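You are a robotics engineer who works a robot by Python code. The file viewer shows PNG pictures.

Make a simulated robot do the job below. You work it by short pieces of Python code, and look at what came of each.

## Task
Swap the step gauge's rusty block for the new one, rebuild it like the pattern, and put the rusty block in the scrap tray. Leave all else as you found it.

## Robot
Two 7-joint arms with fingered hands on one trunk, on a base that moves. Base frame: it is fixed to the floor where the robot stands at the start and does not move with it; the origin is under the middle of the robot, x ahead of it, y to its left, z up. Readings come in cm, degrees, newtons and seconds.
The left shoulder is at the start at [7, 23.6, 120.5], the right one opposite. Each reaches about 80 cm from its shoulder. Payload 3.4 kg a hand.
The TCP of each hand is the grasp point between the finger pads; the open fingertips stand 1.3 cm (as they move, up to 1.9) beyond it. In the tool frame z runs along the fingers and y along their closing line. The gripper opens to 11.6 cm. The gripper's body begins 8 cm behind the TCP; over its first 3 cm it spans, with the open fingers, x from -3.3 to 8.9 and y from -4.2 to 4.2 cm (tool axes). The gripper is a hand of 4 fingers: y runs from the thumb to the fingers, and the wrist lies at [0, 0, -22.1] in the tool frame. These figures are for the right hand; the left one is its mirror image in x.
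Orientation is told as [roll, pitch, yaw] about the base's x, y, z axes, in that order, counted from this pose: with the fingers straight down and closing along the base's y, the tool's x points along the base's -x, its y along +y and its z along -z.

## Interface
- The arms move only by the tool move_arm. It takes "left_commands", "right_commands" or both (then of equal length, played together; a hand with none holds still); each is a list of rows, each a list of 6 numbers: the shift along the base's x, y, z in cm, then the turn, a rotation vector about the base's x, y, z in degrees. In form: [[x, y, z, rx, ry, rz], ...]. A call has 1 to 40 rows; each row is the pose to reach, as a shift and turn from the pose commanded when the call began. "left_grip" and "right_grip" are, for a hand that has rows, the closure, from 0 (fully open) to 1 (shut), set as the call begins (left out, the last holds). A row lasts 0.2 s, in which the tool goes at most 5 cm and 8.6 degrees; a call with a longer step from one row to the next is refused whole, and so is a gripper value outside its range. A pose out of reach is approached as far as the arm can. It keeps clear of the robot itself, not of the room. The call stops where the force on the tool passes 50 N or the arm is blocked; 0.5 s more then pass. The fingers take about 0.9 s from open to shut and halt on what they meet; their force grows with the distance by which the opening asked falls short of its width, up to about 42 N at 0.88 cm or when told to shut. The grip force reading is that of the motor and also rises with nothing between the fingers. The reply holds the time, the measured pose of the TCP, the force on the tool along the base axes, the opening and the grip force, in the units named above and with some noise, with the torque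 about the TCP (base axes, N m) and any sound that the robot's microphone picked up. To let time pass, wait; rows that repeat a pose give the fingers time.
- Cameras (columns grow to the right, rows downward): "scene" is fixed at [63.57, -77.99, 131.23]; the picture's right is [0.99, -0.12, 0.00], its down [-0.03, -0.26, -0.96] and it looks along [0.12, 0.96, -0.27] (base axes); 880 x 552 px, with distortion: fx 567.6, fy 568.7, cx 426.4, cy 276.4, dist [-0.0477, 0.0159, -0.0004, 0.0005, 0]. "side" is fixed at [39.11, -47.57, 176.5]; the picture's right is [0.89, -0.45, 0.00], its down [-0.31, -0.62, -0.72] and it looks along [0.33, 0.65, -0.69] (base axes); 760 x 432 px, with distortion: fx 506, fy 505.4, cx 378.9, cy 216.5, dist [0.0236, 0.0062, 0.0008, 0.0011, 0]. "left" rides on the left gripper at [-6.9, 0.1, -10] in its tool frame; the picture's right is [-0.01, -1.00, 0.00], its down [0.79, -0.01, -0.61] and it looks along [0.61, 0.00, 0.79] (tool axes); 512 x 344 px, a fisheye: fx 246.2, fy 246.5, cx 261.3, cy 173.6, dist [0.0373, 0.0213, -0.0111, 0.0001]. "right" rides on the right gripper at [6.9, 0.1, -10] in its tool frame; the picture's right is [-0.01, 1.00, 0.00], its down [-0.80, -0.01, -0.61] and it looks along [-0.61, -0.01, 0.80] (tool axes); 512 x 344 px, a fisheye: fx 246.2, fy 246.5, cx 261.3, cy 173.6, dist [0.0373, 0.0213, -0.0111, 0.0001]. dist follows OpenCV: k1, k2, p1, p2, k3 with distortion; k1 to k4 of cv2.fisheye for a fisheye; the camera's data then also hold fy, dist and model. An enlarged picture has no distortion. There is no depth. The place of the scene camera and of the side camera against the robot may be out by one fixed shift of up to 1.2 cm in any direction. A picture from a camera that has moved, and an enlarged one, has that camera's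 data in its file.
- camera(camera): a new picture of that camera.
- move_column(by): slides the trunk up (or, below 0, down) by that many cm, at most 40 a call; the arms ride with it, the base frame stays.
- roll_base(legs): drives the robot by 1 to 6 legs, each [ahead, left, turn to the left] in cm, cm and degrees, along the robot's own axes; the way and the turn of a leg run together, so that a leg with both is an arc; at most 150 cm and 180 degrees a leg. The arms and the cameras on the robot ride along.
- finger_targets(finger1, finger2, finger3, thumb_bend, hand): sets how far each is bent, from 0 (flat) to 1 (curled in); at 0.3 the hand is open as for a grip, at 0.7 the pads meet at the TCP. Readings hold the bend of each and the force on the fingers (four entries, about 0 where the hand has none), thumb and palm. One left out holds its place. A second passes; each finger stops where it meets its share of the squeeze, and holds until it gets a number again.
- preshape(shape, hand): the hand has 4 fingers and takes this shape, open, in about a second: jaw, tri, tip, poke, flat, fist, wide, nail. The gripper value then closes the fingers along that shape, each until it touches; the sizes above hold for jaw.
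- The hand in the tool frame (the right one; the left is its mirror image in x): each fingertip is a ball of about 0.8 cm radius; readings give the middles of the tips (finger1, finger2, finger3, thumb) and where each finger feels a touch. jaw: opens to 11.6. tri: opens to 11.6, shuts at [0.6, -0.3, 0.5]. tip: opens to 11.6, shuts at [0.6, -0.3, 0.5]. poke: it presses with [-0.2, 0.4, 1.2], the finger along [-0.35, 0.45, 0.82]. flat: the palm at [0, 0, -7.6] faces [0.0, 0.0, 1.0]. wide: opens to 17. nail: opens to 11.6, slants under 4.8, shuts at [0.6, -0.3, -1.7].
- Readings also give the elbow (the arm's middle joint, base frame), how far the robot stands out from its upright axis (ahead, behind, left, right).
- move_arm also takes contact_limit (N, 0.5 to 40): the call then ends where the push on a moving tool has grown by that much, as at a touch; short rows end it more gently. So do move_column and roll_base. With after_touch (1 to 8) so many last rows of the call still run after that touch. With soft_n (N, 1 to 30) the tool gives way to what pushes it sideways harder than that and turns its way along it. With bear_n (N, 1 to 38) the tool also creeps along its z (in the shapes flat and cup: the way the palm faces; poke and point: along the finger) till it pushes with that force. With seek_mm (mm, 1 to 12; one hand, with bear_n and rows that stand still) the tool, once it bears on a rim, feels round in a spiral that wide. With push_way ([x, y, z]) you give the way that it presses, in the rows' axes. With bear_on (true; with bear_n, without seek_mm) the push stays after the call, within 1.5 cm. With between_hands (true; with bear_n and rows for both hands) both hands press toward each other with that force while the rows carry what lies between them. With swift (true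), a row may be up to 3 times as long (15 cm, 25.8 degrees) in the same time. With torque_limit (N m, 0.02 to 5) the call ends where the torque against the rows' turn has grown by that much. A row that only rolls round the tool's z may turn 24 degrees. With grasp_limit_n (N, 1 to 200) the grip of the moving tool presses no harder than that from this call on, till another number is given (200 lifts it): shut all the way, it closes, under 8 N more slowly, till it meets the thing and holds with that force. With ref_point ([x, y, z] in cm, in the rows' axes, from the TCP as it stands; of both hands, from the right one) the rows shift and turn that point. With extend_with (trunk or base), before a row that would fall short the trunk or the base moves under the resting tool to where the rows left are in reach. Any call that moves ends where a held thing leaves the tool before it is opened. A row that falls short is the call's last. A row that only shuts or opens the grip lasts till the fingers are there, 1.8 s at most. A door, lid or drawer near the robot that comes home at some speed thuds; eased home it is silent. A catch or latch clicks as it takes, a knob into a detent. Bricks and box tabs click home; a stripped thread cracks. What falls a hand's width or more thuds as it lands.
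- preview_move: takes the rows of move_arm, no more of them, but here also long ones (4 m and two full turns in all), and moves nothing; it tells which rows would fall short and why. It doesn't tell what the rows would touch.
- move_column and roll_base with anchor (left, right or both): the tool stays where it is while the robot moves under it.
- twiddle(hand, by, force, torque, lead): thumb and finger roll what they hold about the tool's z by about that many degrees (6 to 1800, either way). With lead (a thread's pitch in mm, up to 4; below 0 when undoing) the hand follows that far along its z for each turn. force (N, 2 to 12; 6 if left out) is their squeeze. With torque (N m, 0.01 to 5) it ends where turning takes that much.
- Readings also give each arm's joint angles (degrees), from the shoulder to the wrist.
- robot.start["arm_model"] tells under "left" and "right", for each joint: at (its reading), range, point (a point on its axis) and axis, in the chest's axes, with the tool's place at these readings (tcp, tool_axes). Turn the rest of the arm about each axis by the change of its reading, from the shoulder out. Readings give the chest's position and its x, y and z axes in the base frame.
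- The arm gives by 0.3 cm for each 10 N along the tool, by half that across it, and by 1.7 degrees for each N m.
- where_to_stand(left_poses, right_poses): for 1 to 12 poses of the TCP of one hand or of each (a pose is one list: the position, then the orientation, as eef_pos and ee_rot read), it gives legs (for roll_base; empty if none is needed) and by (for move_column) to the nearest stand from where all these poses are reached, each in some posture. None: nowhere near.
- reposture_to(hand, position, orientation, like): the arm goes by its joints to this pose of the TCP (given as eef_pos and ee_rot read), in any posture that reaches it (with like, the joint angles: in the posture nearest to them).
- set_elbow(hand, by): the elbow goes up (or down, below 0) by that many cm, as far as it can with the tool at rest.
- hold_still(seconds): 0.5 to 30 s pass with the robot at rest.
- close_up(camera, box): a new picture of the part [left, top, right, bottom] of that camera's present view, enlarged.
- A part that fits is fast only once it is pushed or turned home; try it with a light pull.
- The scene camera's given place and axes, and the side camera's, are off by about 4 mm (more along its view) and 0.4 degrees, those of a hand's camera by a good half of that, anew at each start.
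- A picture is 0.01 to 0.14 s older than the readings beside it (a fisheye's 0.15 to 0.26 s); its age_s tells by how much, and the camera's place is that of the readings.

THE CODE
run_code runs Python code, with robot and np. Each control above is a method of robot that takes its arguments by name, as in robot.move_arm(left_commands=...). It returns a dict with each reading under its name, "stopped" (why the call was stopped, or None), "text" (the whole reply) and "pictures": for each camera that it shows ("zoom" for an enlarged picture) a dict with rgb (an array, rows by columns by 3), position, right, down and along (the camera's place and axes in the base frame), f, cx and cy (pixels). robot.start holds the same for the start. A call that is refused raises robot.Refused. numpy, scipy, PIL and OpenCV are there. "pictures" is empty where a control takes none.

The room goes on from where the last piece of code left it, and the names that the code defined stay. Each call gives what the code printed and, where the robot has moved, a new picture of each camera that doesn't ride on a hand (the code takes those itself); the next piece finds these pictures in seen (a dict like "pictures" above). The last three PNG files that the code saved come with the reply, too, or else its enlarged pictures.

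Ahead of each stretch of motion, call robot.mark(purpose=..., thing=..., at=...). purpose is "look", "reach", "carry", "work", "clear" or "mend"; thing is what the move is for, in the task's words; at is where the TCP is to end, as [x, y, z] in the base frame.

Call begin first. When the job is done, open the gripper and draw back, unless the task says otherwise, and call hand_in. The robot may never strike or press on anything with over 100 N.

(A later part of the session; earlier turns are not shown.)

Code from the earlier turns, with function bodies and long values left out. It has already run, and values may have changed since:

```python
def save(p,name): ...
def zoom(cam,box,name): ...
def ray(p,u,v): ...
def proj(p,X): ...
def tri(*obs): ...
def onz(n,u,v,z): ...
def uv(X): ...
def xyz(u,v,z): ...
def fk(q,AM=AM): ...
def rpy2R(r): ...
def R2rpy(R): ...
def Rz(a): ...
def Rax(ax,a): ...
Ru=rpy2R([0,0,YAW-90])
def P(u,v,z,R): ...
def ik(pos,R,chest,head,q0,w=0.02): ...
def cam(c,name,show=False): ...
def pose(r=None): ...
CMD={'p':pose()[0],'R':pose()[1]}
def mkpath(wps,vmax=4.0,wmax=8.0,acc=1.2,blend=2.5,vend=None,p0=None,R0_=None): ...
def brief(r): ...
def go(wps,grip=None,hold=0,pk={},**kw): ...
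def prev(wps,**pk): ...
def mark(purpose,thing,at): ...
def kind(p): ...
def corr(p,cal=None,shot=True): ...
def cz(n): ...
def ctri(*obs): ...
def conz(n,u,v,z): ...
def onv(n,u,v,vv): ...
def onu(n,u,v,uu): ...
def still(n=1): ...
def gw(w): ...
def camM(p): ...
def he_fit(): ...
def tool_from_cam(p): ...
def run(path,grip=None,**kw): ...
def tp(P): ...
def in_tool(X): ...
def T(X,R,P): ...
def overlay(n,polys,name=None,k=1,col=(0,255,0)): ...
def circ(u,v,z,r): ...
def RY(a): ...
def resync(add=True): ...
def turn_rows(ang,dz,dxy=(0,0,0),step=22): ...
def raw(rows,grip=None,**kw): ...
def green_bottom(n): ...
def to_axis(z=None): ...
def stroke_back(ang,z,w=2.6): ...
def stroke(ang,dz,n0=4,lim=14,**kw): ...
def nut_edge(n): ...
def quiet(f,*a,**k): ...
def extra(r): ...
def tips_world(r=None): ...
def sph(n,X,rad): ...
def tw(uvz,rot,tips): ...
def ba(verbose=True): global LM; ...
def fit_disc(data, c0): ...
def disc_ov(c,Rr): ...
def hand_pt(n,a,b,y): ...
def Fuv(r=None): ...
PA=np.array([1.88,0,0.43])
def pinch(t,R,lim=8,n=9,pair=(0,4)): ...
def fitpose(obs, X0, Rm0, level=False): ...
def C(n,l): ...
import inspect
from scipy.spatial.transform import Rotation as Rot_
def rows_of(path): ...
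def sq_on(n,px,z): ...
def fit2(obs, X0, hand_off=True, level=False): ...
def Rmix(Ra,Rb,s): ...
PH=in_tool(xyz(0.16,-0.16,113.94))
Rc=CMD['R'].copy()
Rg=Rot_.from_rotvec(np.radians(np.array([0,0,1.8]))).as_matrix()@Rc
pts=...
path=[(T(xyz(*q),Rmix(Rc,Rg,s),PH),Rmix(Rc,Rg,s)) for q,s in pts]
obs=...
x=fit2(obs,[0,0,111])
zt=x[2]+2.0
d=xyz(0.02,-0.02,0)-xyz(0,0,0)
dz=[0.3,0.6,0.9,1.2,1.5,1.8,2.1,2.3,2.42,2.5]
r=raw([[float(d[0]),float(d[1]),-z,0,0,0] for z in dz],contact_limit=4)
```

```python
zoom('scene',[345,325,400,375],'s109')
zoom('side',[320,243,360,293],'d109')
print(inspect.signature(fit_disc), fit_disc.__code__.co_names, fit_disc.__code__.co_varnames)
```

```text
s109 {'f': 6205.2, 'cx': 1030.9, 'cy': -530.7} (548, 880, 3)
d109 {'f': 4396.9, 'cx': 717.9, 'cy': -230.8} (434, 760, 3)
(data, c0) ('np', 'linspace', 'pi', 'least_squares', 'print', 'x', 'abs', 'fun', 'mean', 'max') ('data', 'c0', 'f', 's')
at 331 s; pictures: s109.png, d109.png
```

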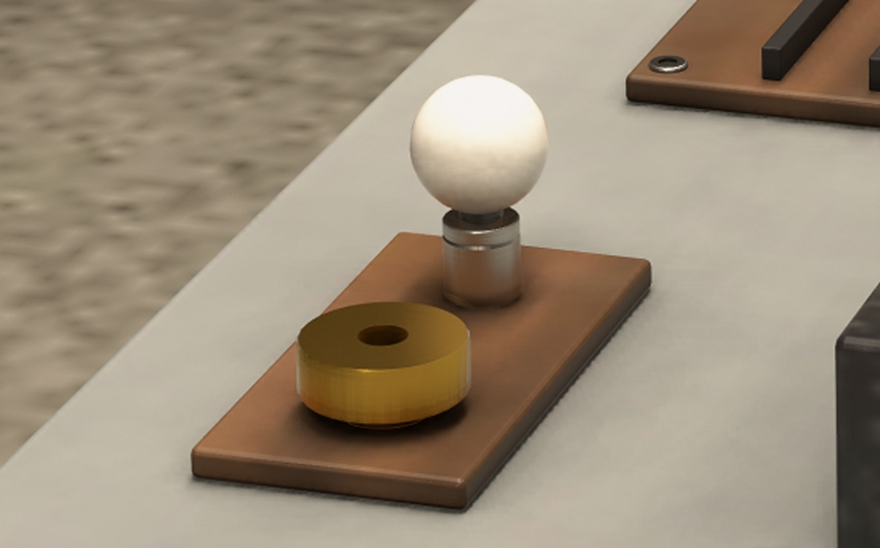

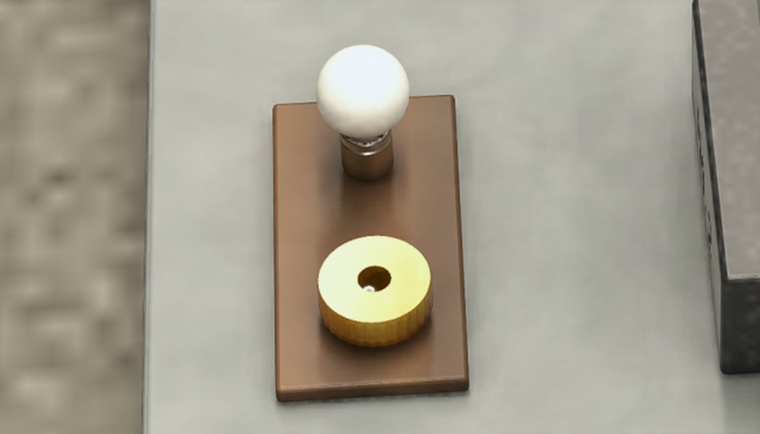

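```python
print('nut top',ctri(('s109',383,335),('d109',374,279)))
print('ball',ctri(('s109',479,144),('d109',363,92)))
for a,b in [((191,451),(275,388)),((467,482),(469,378)),((652,260),(455,95)),((398,232),(272,104))]:
    print('board',ctri(('s109',*a),('d109',*b)))
c=cz('s109'); print('ball r',(548-410)/2/c['f']*np.linalg.norm(xyz(-14,2.6,89.25)-np.array(c['position'])), 'nut r',(471-296)/2/c['f']*np.linalg.norm(xyz(-14,-2.5,87.5)-np.array(c['position'])))
print('nut bottom', onv('s109',385,424,-4.0),'top',onv('s109',385,369,-4.0))
```

```text
nut top (array([-13.85,  -2.54,  87.85]), [0.02, 0.02])
ball (array([-13.94,   2.66,  89.36]), [0.01, 0.01])
board (array([-16.54,  -4.71,  86.31]), [0.0, 0.0])
board (array([-11.51,  -4.83,  86.41]), [0.03, 0.03])
board (array([-11.51,   5.04,  86.42]), [0.01, 0.01])
board (array([-16.53,   5.16,  86.35]), [0.02, 0.02])
ball r 1.2537581542460805 nut r 1.5376732081989606
nut bottom [-13.26  -4.    86.91] top [-13.23  -4.    87.93]
at 331 s; pictures: none, as the robot has not moved
```

```python
p0=CMD['p'].copy(); Rc=CMD['R'].copy()
pN=T(xyz(-13.85,-2.54,87.48),Ru,PA)
q1=xyz(-7.0,-0.3,112.0)
wps=[(xyz(-12.5,-3.5,106),Rmix(Rc,Ru,0.45)),(pN+np.array([0,0,8.0]),Ru),(pN+np.array([0,0,2.3]),Ru)]
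pv=robot.preview_move(right_commands=rows_of(mkpath([(p0+np.array([0,0,2.0]),Rc),(q1,Rc)]+wps,vmax=4.0,blend=1.5)))
print(pv['text'])
if 'every row' in pv['text']:
    mark('clear','top block with the green washer',q1)
    r=raw([[0]*6]*2+rows_of(mkpath([(p0+np.array([0,0,2.0]),Rc),(q1,Rc)],vmax=3.2,blend=1.5)),grip=gw(4.6))
    if r['stopped'] is None:
        mark('reach','brass nut',pN)
        r=run(mkpath(wps,vmax=4.0,blend=2.5),grip=gw(4.2))
        zoom('right',[185,20,335,200],'r110')
        zoom('scene',[335,320,405,378],'s110')
        zoom('scene',[415,210,475,250],'s110b')
```

```text
every row is in reach
right fingertips at the last pose, as now bent (base frame): [[66.9, 21.6, 89.7], [65.4, 18.1, 89.7], [61.2, 19.8, 89.7], [62.8, 23.3, 89.7]]
t 333.8 stop: None | uvz [ -6.98  -0.21 111.89] rot [-0.1, -0.1, -20.3] F [0.2, 0.4, 1.0] T [0.0, -0.01, -0.04] w 4.58 gf 0.0
   tips [[1.89, 3.15, 0.51], [-1.85, 3.13, 0.5], [-1.9, -3.06, 0.48], [1.88, -3.22, 0.47]] ff [0.1, 0.1, 0.0, 0.1, 0.0, 0.0] q [104.1, 27.5, -97.0, 104.7, 101.9, -86.4, -15.0]
   > right joints allow a turn about the tool's z of: [190.0, -150.0]
   tcp [ -7.05  -0.22 111.87]
t 337.7 stop: None | uvz [-13.98  -4.53  90.46] rot [-0.1, -0.1, -112.3] F [0.9, -0.3, 0.7] T [-0.01, -0.01, -0.01] w 4.1 gf 0.0
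   tips [[1.9, 2.9, 0.55], [-1.92, 2.84, 0.49], [-1.85, -2.92, 0.48], [1.91, -2.9, 0.47]] ff [0.0, 0.1, 0.1, 0.0, 0.1, 0.0] q [84.7, 32.8, -117.2, 115.4, 71.6, -65.3, 88.6]
   > right joints allow a turn about the tool's z of: [90.0, -260.0]
   tcp [-14.04  -4.58  90.36] err uvz [-0.19 -0.16  0.15] rot err [-0.06  0.08 -0.17]
r110 {'f': 611.3, 'cx': 259.7, 'cy': 444.1} (512, 512, 3)
s110 {'f': 5355.3, 'cx': 973.4, 'cy': -411.2} (548, 880, 3)
s110b {'f': 7786.4, 'cx': 184.5, 'cy': 910.0} (548, 880, 3)
at 338 s; pictures: scene, side, r110.png, s110.png, s110b.png
```

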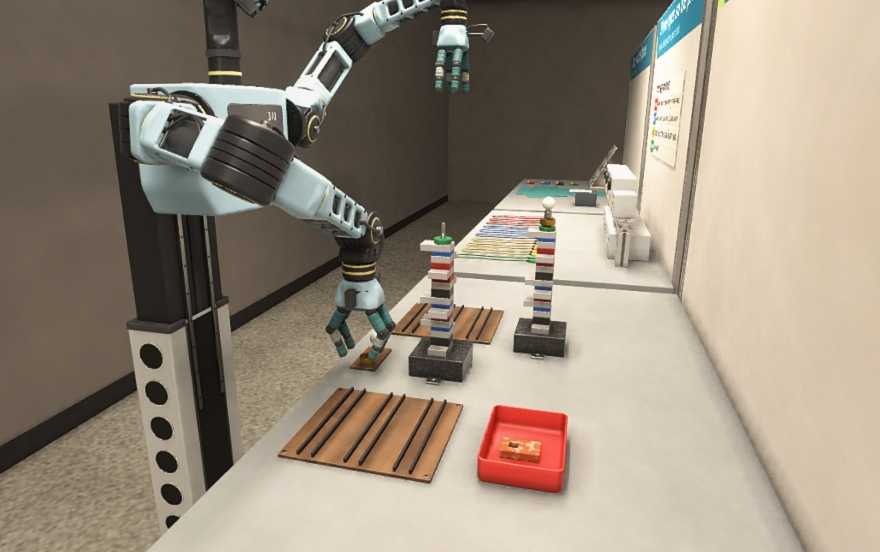

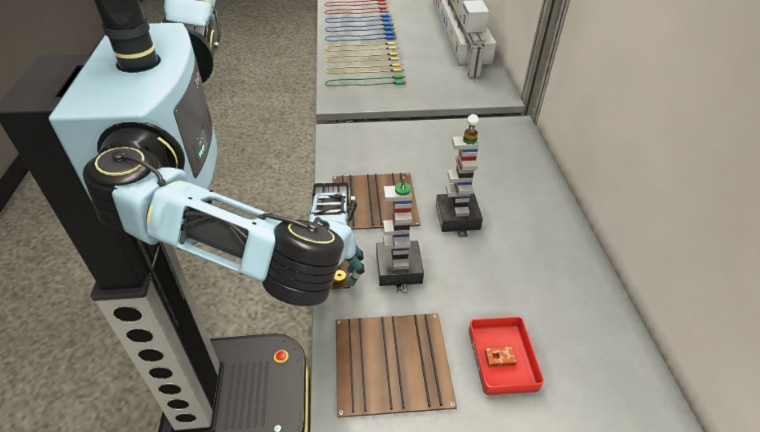

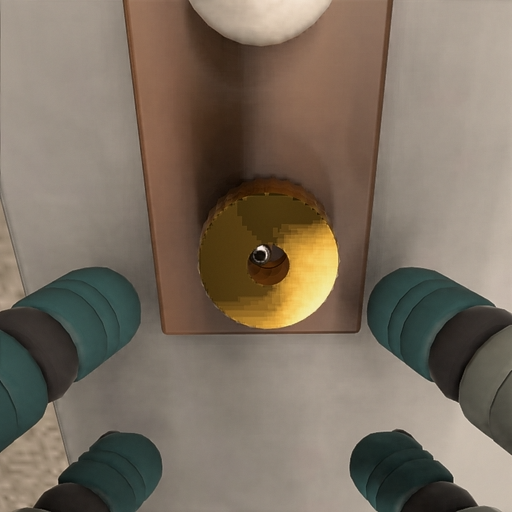

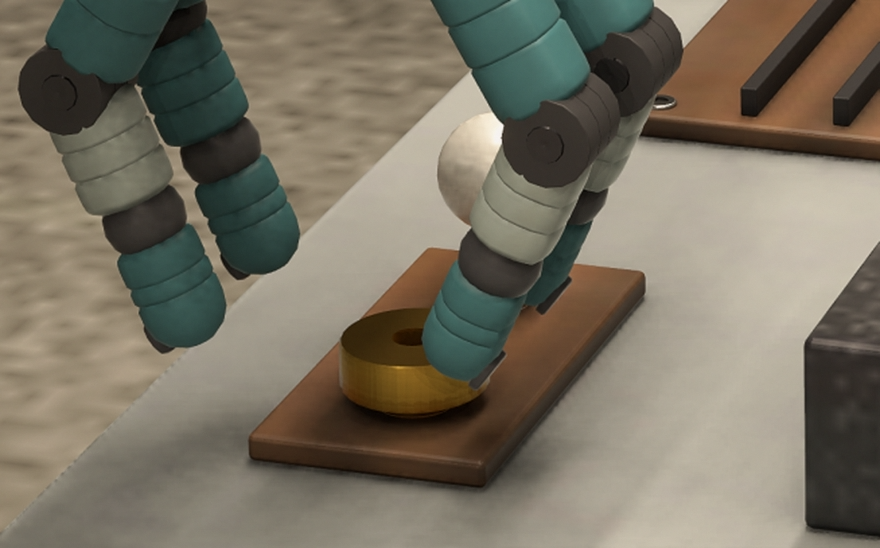

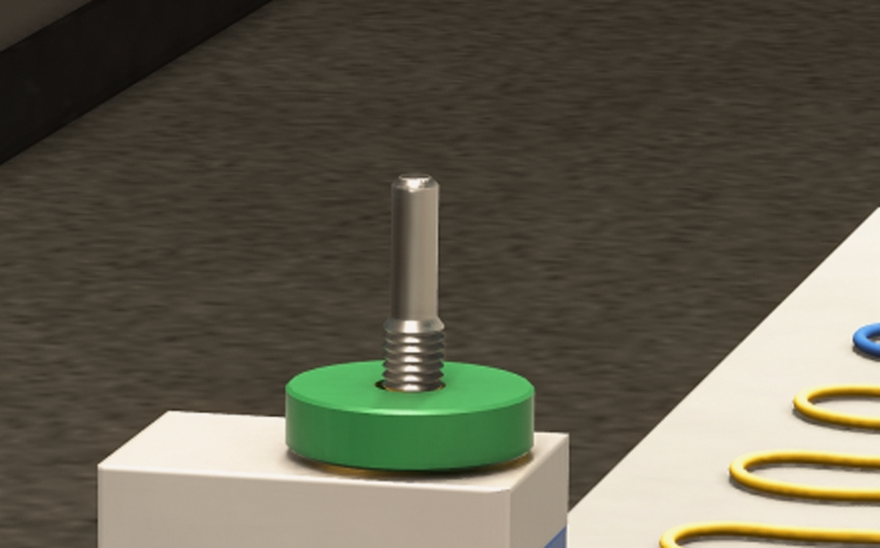

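```python
for z in (87.85,88.0,88.1):
    pts=np.array([conz('r110',*a,z) for a in [(199,261),(339,261),(269,194),(269,329)]])
    print(z,conz('r110',268.5,263,z),pts.mean(0),np.linalg.norm(pts[0]-pts[1]),np.linalg.norm(pts[2]-pts[3]))
print([uv(t) for t in tips_world()])
# fingertips seen by the scene camera
print(onv('s110',184,307,-6.46), onv('s110',463,338,-6.46), onv('s110',258,234,-2.68))
```

```text
87.85 [-13.85  -2.59  87.85] [-13.84  -2.61  87.85] 2.9401530572403893 2.910068727710739
88.0 [-13.85  -2.54  88.  ] [-13.84   -2.548  88.   ] 2.900155168262552 2.88
88.1 [-13.85  -2.5   88.1 ] [-13.837  -2.51   88.1  ] 2.8601573383294836 2.8500175438056523
[array([-11.13,  -2.69,  89.81]), array([-11.21,  -6.51,  89.87]), array([-16.97,  -6.42,  89.89]), array([-16.93,  -2.66,  89.89])]
[-17.04  -6.46  89.75] [-11.29  -6.46  89.78] [-17.06  -2.68  89.75]
at 338 s; pictures: none, as the robot has not moved
```

```python
pN=T(xyz(-13.86,-2.60,87.58),Ru,PA)
p1=CMD['p'].copy()
r=run([(p1+(pN-p1)*s,Ru) for s in (0.3,0.62,0.88,1.0)],contact_limit=3)
print(tp(PA),Fuv())
zoom('right',[185,20,335,200],'r111')
zoom('scene',[340,330,400,378],'s111')
```

```text
t 339.1 stop: None | uvz [-13.78  -4.38  88.  ] rot [-0.1, -0.1, -112.3] F [-0.6, -0.6, -1.1] T [0.04, 0.03, 0.02] w 4.1 gf 0.1
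   tips [[1.9, 2.9, 0.55], [-1.92, 2.84, 0.49], [-1.85, -2.92, 0.48], [1.91, -2.9, 0.47]] ff [0.0, 0.1, 0.0, 0.0, 0.1, 0.0] q [82.5, 30.5, -119.2, 111.6, 69.8, -62.5, 88.6]
   > right joints allow a turn about the tool's z of: [90.0, -260.0]
   tcp [-13.83  -4.35  88.05] err uvz [0.03 0.13 0.04] rot err [-0.08  0.05 -0.17]
[-13.82  -2.47  87.62] [-0.33 -0.78 -1.1 ]
r111 {'f': 611.3, 'cx': 259.7, 'cy': 444.1} (512, 512, 3)
s111 {'f': 6458.8, 'cx': 1083.2, 'cy': -608.9} (548, 880, 3)
at 339 s; pictures: scene, side, r111.png, s111.png
```

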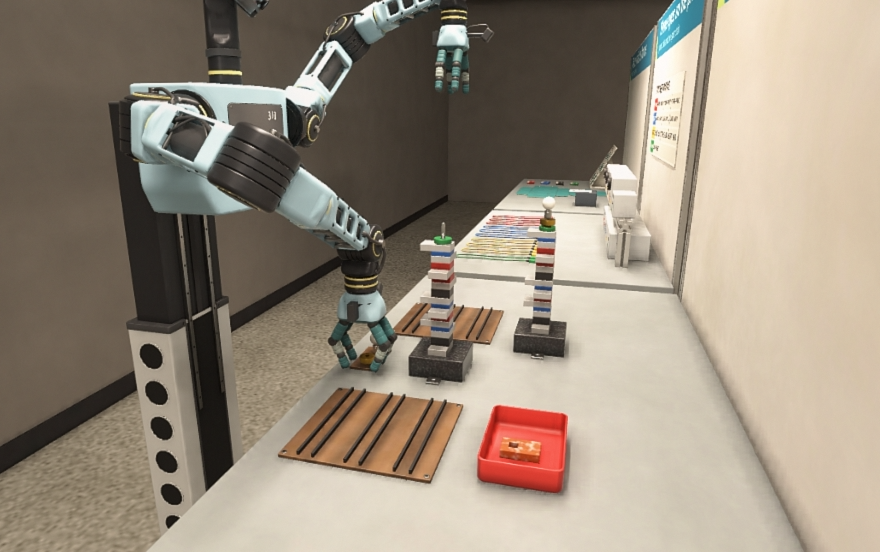

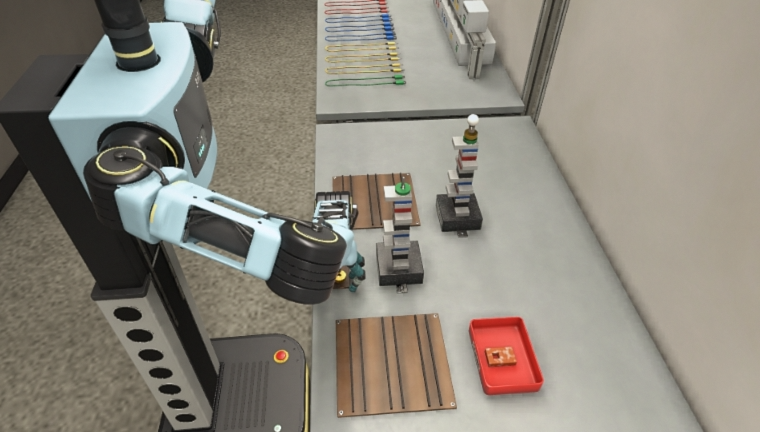

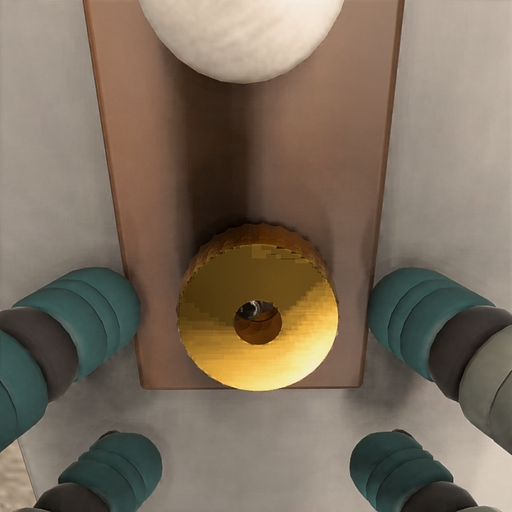

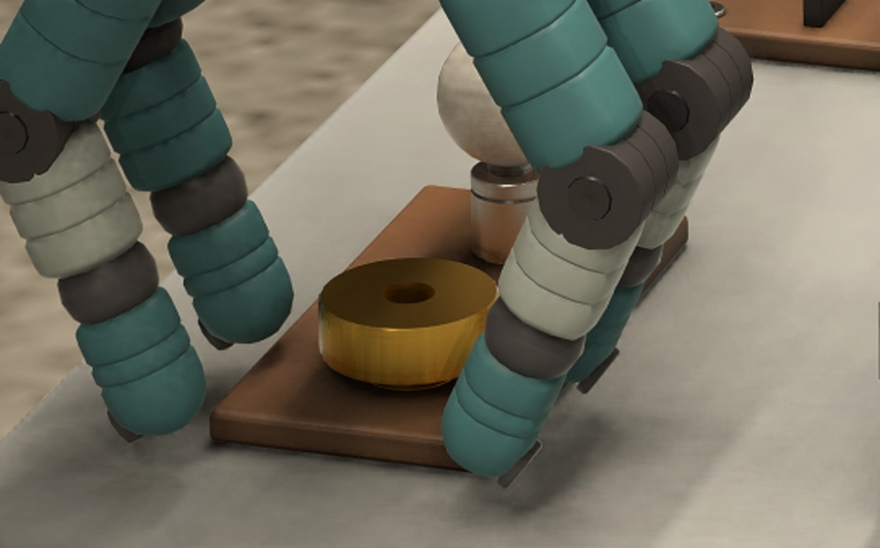

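```python
for z in (87.85,88.0):
    pts=np.array([conz('r111',*a,z) for a in [(177,318),(339,318),(258,244),(258,390)]])
    print(z,conz('r111',258,322,z),pts.mean(0),np.linalg.norm(pts[0]-pts[1]),np.linalg.norm(pts[2]-pts[3]), in_tool(xyz(*pts.mean(0))))
print([uv(t) for t in tips_world()])
print(onv('s111',243,296,-2.47),onv('s111',153,388,-6.25))
```

```text
87.85 [-13.85  -2.57  87.85] [-13.84   -2.538  87.85 ] 2.9801510028855924 2.9202739597510368 [ 1.816 -0.015  0.196]
88.0 [-13.85  -2.5   88.  ] [-13.843  -2.468  88.   ] 2.9302730248220894 2.8902768033529243 [ 1.886 -0.018  0.046]
[array([-10.92,  -2.46,  87.49]), array([-11.  ,  -6.28,  87.56]), array([-16.76,  -6.2 ,  87.57]), array([-16.72,  -2.44,  87.58])]
[-16.82  -2.47  87.41] [-16.84  -6.25  87.4 ]
at 339 s; pictures: none, as the robot has not moved
```

```python
p1=CMD['p'].copy(); Rc=CMD['R'].copy()
r=pinch(p1+np.array([0,0,0.02]),Rc,8,n=8)
print(tp(PA),Fuv())
zoom('right',[185,20,335,200],'r112')
zoom('scene',[340,330,400,378],'s112')
```

```text
t 342.1 stop: None | uvz [-13.81  -4.37  87.98] rot [0.0, -0.1, -112.1] F [-1.7, 0.0, 0.3] T [0.0, 0.02, 0.02] w 1.66 gf 8.5
   tips [[1.92, 2.03, 0.43], [-1.89, 0.62, 0.29], [-1.92, -0.62, 0.34], [1.9, -1.88, 0.43]] ff [6.1, 0.0, 0.1, 0.0, 8.3, 0.0] q [82.4, 30.5, -119.2, 111.5, 69.8, -62.5, 88.5]
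   > right_mean force: [-1.11, 0.39, 0.16]
   > right_touch: [[1.87, 1.53, 0.45], -, -, [1.89, -1.29, 0.4]]
   > right joints allow a turn about the tool's z of: [90.0, -260.0]
   tcp [-13.86  -4.34  88.03] err uvz [-0.03  0.01 -0.04] rot err [-0.02 -0.06  0.13]
[-13.86  -2.46  87.6 ] [-1.18 -0.06  0.16]
r112 {'f': 611.3, 'cx': 259.7, 'cy': 444.1} (512, 512, 3)
s112 {'f': 6458.8, 'cx': 1083.2, 'cy': -608.9} (548, 880, 3)
at 342 s; pictures: scene, side, r112.png, s112.png
```

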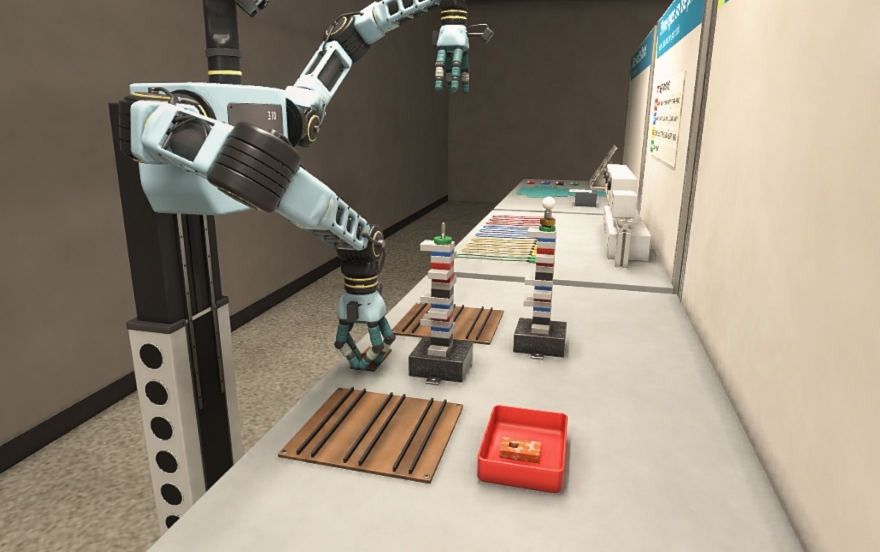

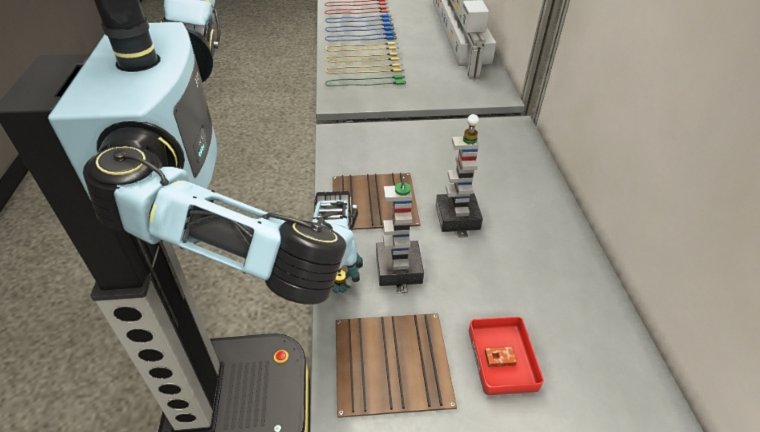

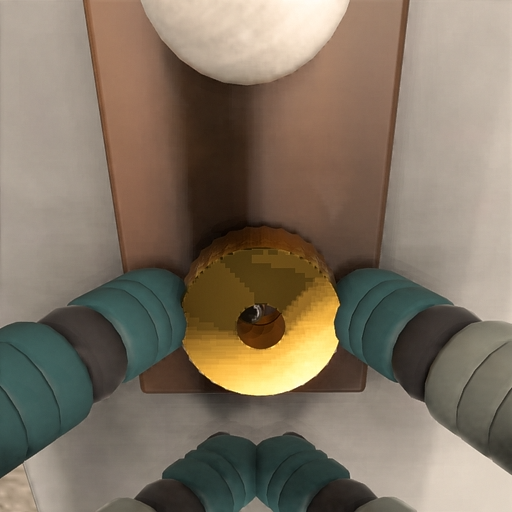

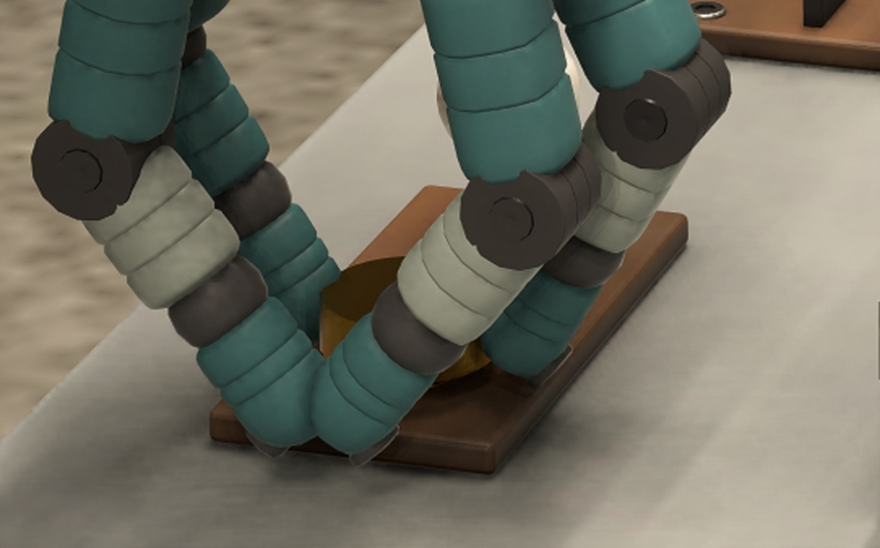

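```python
PN=np.array([1.83,0.03,1.5]); Rc=CMD['R'].copy(); p1=CMD['p'].copy()
print(tp(PN))
RN=RY(122)
wps=[(p1+np.array([0,0,3.0]),Rc),
     (T(xyz(-12.5,-2.0,101.0),RY(-20),PN),RY(-20)),
     (T(xyz(-9.5,-1.3,113.6),RY(55),PN),RY(55)),
     (T(xyz(-4,-0.5,115.0),RY(97),PN),RY(97)),
     (T(xyz(0,0,114.9),RN,PN),RN),
     (T(xyz(0,0,113.85),RN,PN),RN)]
path=mkpath(wps,vmax=1.5,blend=2.0,acc=0.5)
print(len(path))
for p,R in path: print(uv(p+R@PN),round(np.degrees(np.arctan2(-R[1,0],-R[0,0]))),end=' | ')
print(robot.preview_move(right_commands=rows_of(path))['text'])
```

```text
[-13.83  -2.51  86.53]
32
[-13.83  -2.51  86.97] -112 | [-13.83  -2.51  87.89] -112 | [-13.76  -2.48  89.24] -112 | [-13.74  -2.36  90.6 ] -106 | [-13.65  -2.22  91.89] -98 | [-13.55  -2.1   93.18] -90 | [-13.43  -2.02  94.47] -82 | [-13.29  -1.97  95.76] -74 | [-13.14  -1.94  97.06] -66 | [-12.96  -1.94  98.35] -58 | [-12.75  -1.96  99.64] -50 | [-12.54  -1.96 100.94] -43 | [-12.34  -1.94 102.26] -35 | [-12.13  -1.9  103.58] -27 | [-11.89  -1.85 104.91] -19 | [-11.61  -1.8  106.23] -11 | [-11.3   -1.75 107.56] -3 | [-10.96  -1.68 108.88] 5 | [-10.58  -1.6  110.21] 13 | [-10.18  -1.5  111.53] 21 | [ -9.69  -1.39 112.73] 28 | [ -8.98  -1.28 113.55] 36 | [ -8.04  -1.17 113.98] 44 | [ -7.01  -1.05 114.24] 52 | [ -5.97  -0.89 114.5 ] 60 | [ -4.92  -0.71 114.75] 68 | [ -3.79  -0.53 114.91] 76 | [ -2.58  -0.36 114.96] 84 | [ -1.32  -0.2  114.93] 92 | [ -0.21  -0.03 114.86] 99 | [  0.     0.   114.24] 100 | [  0.     0.   113.85] 100 | every row is in reach
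right fingertips at the last pose, as now bent (base frame): [[76.7, 19.1, 114.9], [77.5, 23.1, 115.0], [78.6, 23.3, 115.0], [80.6, 19.8, 114.9]]
at 342 s; pictures: scene, side
```

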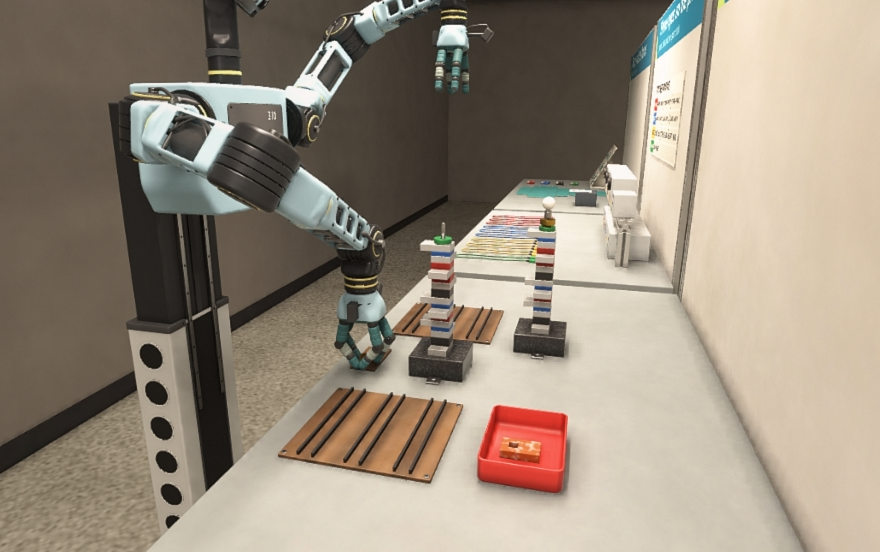

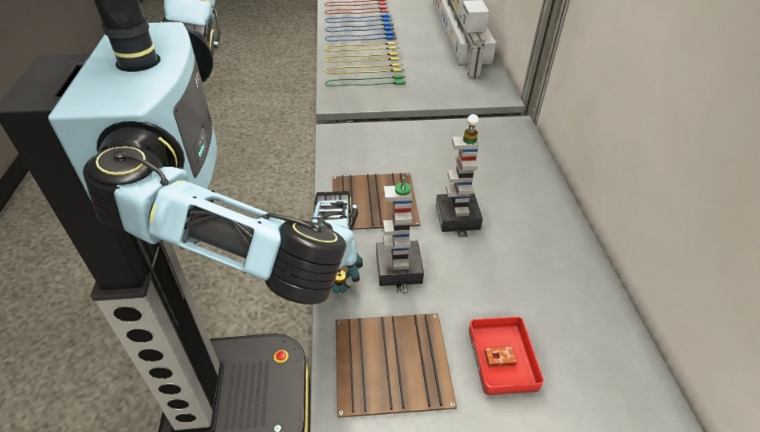

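```python
mark('carry','brass nut',T(xyz(0,0,111.25),RN,PN))
r=raw(rows_of(path))
print(tp(PN))
zoom('scene',[420,195,470,235],'s113')
zoom('side',[385,150,425,195],'d113')
zoom('right',[185,20,335,200],'r113')
```

```text
t 349.5 stop: None | uvz [ -0.65   1.43 115.37] rot [0.0, 0.3, 100.2] F [-0.7, -0.3, -1.0] T [0.01, -0.01, -0.02] w 1.66 gf 7.4
   tips [[1.92, 2.03, 0.43], [-1.89, 0.62, 0.29], [-1.92, -0.62, 0.34], [1.9, -1.88, 0.43]] ff [7.4, 0.0, 0.1, 0.0, 7.5, 0.0] q [102.2, 18.8, -91.4, 84.3, 100.9, -93.7, -145.8]
   > right_touch: [[1.88, 1.48, 0.43], -, -, [1.94, -1.26, 0.37]]
   > right joints allow a turn about the tool's z of: [340.0, -20.0]
   tcp [ -0.71   1.45 115.34]
[  0.25  -0.12 113.85]
s113 {'f': 7786.4, 'cx': 184.5, 'cy': 1115.5} (548, 880, 3)
d113 {'f': 4872.5, 'cx': 128.9, 'cy': 641.3} (434, 760, 3)
r113 {'f': 611.3, 'cx': 259.7, 'cy': 444.1} (512, 512, 3)
at 350 s; pictures: scene, side, s113.png, d113.png, r113.png
```

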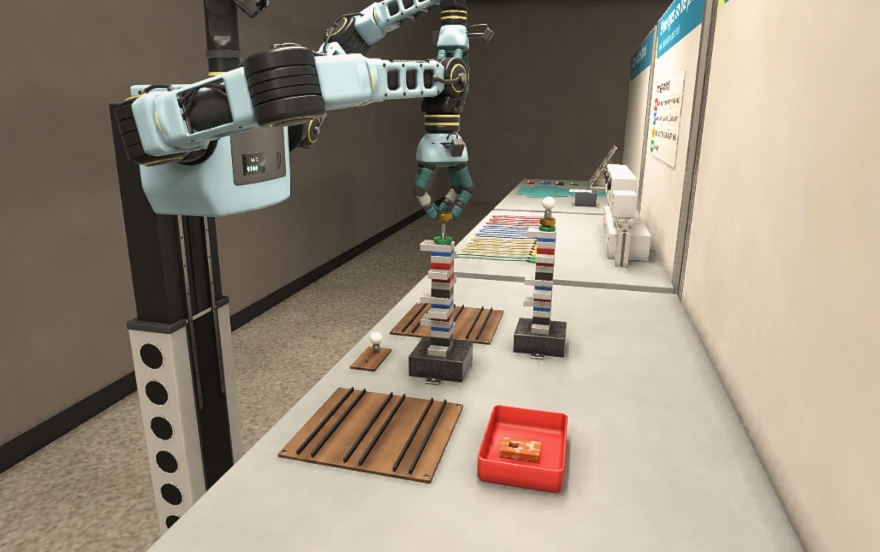

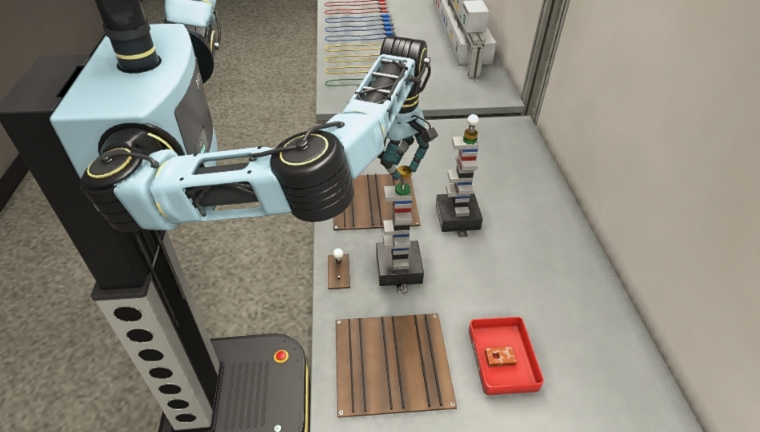

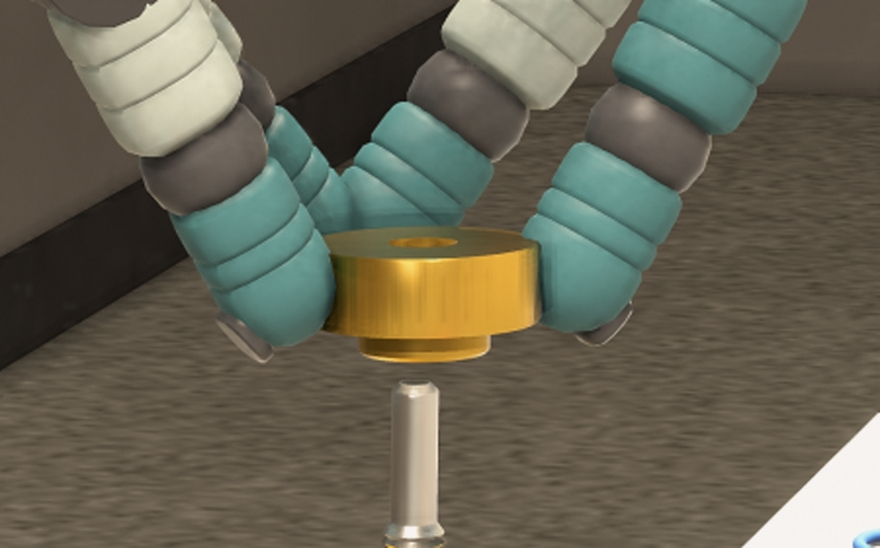

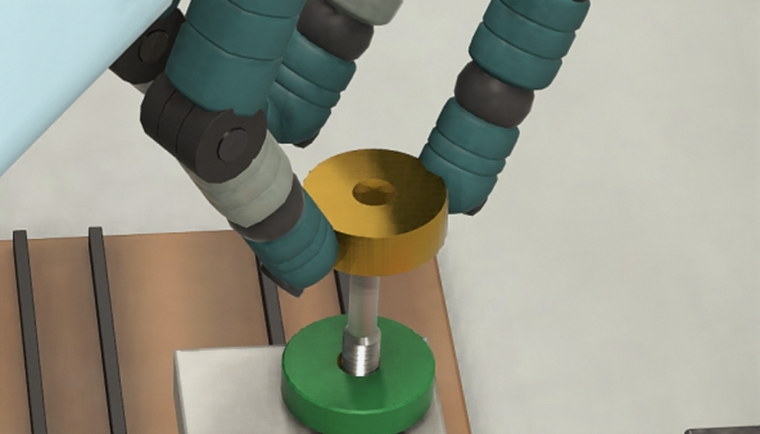

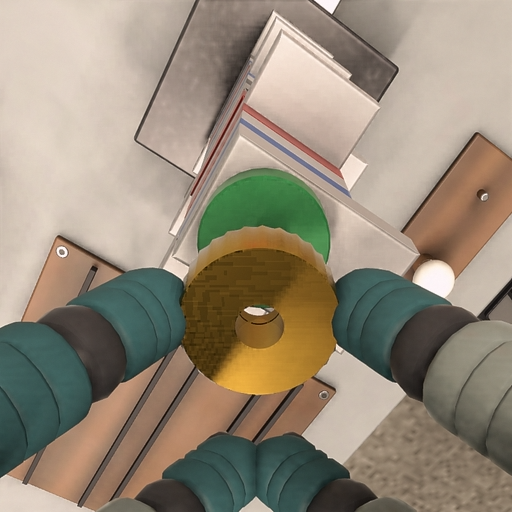

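```python
c,e=ctri(('s113',425,242),('d113',374,192)); print('nut top',c,e)
print('nut top rim', ctri(('s113',426,242),('d113',375,193)))
print('collar bottom',onv('s113',425.5,353,c[1]))
print('stud top',onv('s113',415,385,0), 'washer hole',conz('d113',359,361,110.78), 'washer rim',conz('d113',358.5,362,110.78))
print('thread',onv('d113',362,334,0))
print('hand',conz('r113',259.5,326,tp(PN)[2]+1.5))
print('hand washer',conz('r113',264,236,110.9))
```

```text
nut top [  0.13  -0.06 115.3 ] [0.0, 0.0]
nut top rim (array([  0.15,  -0.09, 115.31]), [0.01, 0.01])
collar bottom [  0.16  -0.06 113.89]
stud top [  0.01  -0.   113.46] washer hole [  0.     0.03 110.78] washer rim [ -0.01  -0.01 110.78]
thread [  0.04   0.   111.53]
hand [  0.15  -0.09 115.35]
hand washer [  0.15  -0.28 110.9 ]
at 350 s; pictures: none, as the robot has not moved
```

```python
PN=in_tool(xyz(0.14,-0.07,113.88))
d=xyz(-0.09,0.05,0)-xyz(0,0,0)
dz=[0.1,0.3,0.55,0.85,1.2,1.55,1.9,2.15]
r=raw([[float(d[0]),float(d[1]),-z,0,0,0] for z in dz],contact_limit=2)
print(r['stopped'],tp(PN),Fuv())
zoom('scene',[415,210,475,250],'s114')
zoom('side',[385,160,425,200],'d114')
zoom('right',[215,70,305,170],'r114')
```

```text
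t 351.8 stop: None | uvz [ -0.68   1.64 113.25] rot [0.0, 0.3, 100.2] F [0.3, 1.0, -1.0] T [0.0, -0.01, 0.01] w 1.65 gf 7.8
   tips [[1.92, 2.03, 0.43], [-1.89, 0.62, 0.29], [-1.92, -0.62, 0.34], [1.95, -1.94, 0.52]] ff [7.3, 0.1, 0.0, 0.0, 7.3, 0.1] q [100.1, 19.0, -92.3, 85.6, 99.1, -91.8, -145.0]
   > right_touch: [[1.84, 1.48, 0.4], -, -, [1.87, -1.38, 0.51]]
   > right joints allow a turn about the tool's z of: [340.0, -20.0]
   tcp [ -0.73   1.65 113.23]
None [  0.12   0.13 111.77] [-0.1   1.04 -1.  ]
s114 {'f': 7786.4, 'cx': 184.5, 'cy': 910.0} (548, 880, 3)
d114 {'f': 5496.1, 'cx': 96.7, 'cy': 614.0} (434, 760, 3)
r114 {'f': 1181.2, 'cx': 262.7, 'cy': 529.1} (512, 512, 3)
at 352 s; pictures: scene, side, s114.png, d114.png, r114.png
```

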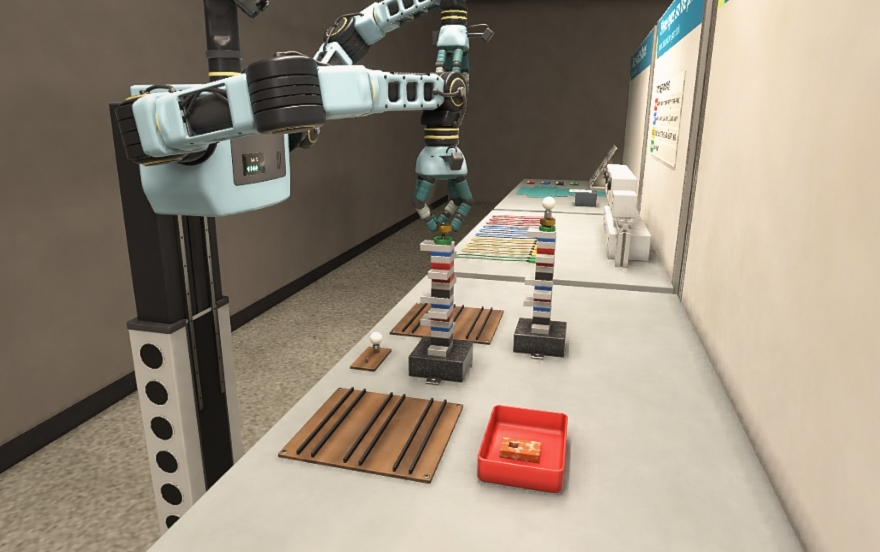

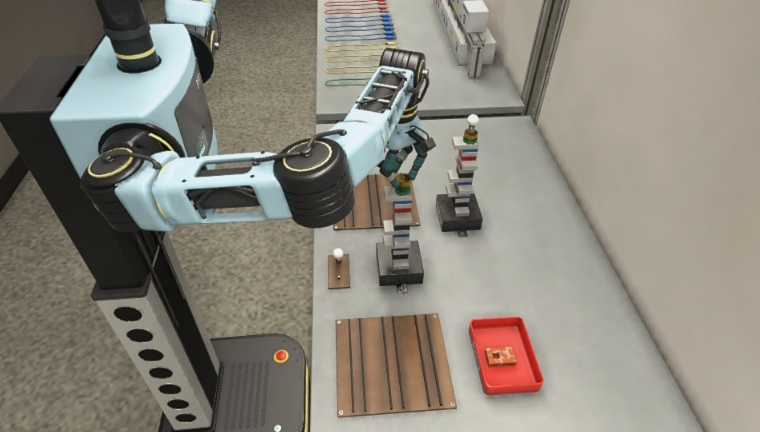

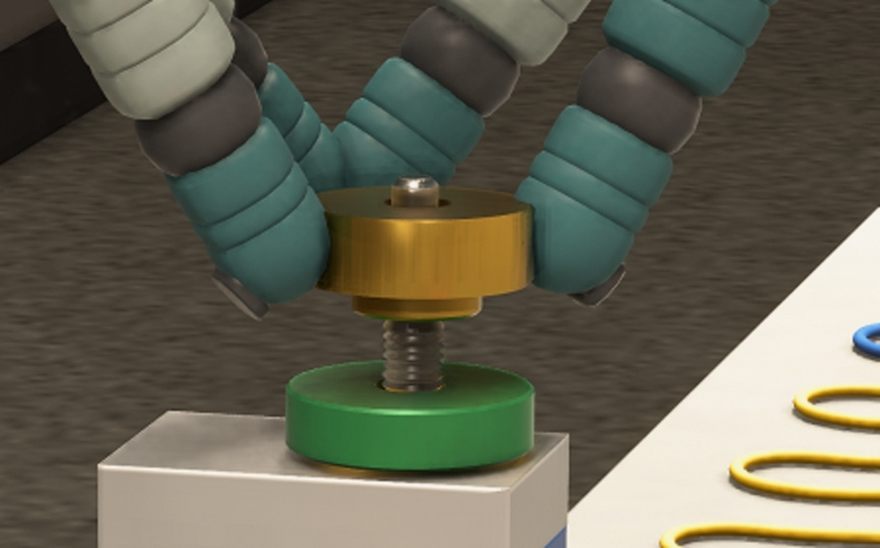

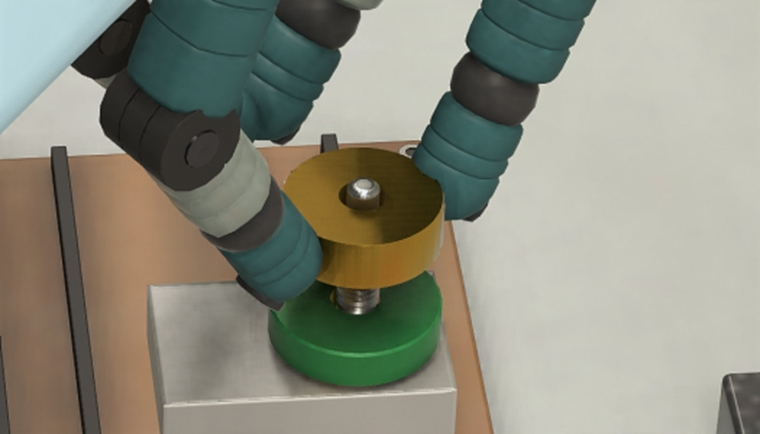

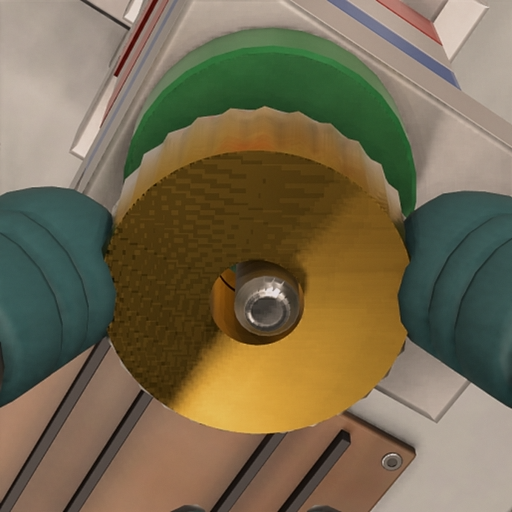

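```python
a=conz('r114',258,303,113.22); b=conz('r114',267,310,113.51)
print(a,b,b-a, ctri(('s114',417,202),('d114',363,196)))
dd=b-a
d=xyz(0.8*dd[0],0.8*dd[1],0)-xyz(0,0,0)
dz=[0.03,0.15,0.3,0.42,0.52,0.6]
r=raw([[float(d[0]),float(d[1]),-z,0,0,0] for z in dz],contact_limit=2)
print(r['stopped'],tp(PN),Fuv())
zoom('scene',[415,210,475,250],'s115'); print(nut_edge('s115'))
zoom('right',[215,70,305,170],'r115')
```

```text
[  0.16   0.15 113.22] [  0.12   0.05 113.51] [-0.04 -0.1   0.29] (array([  0.03,   0.06, 113.16]), [0.01, 0.01])
t 353.9 stop: stopped in row 6 (right hand): the force on the tool changed by as much as was asked; the commanded pose now lies on the row's line, as far along as the tool got | uvz [ -0.84   1.49 112.67] rot [0.0, 0.3, 100.2] F [-0.6, 0.6, -0.1] T [-0.01, -0.02, 0.01] w 1.64 gf 8.6
   tips [[1.92, 2.03, 0.43], [-1.89, 0.62, 0.29], [-1.92, -0.62, 0.34], [1.95, -1.94, 0.52]] ff [7.7, 0.0, 0.0, 0.0, 7.3, 0.0] q [99.6, 19.2, -92.5, 85.8, 98.6, -91.4, -145.0]
   > right_touch: [[1.93, 1.51, 0.38], -, -, [1.83, -1.29, 0.53]]
   > right joints allow a turn about the tool's z of: [340.0, -20.0]
   > stopped in row 6 (right hand): the force on the tool changed by as much as was asked; the commanded pose now lies on the row's line, as far along as the tool got
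   tcp [ -0.78   1.5  112.7 ]
stopped in row 6 (right hand): the force on the tool changed by as much as was asked; the commanded pose now lies on the row's line, as far along as the tool got [  0.06  -0.01 111.24] [-0.78  0.33 -0.1 ]
s115 {'f': 7786.4, 'cx': 184.5, 'cy': 910.0} (548, 880, 3)
None
r115 {'f': 1181.2, 'cx': 262.7, 'cy': 529.1} (512, 512, 3)
at 354 s; pictures: scene, side, s115.png, r115.png
```

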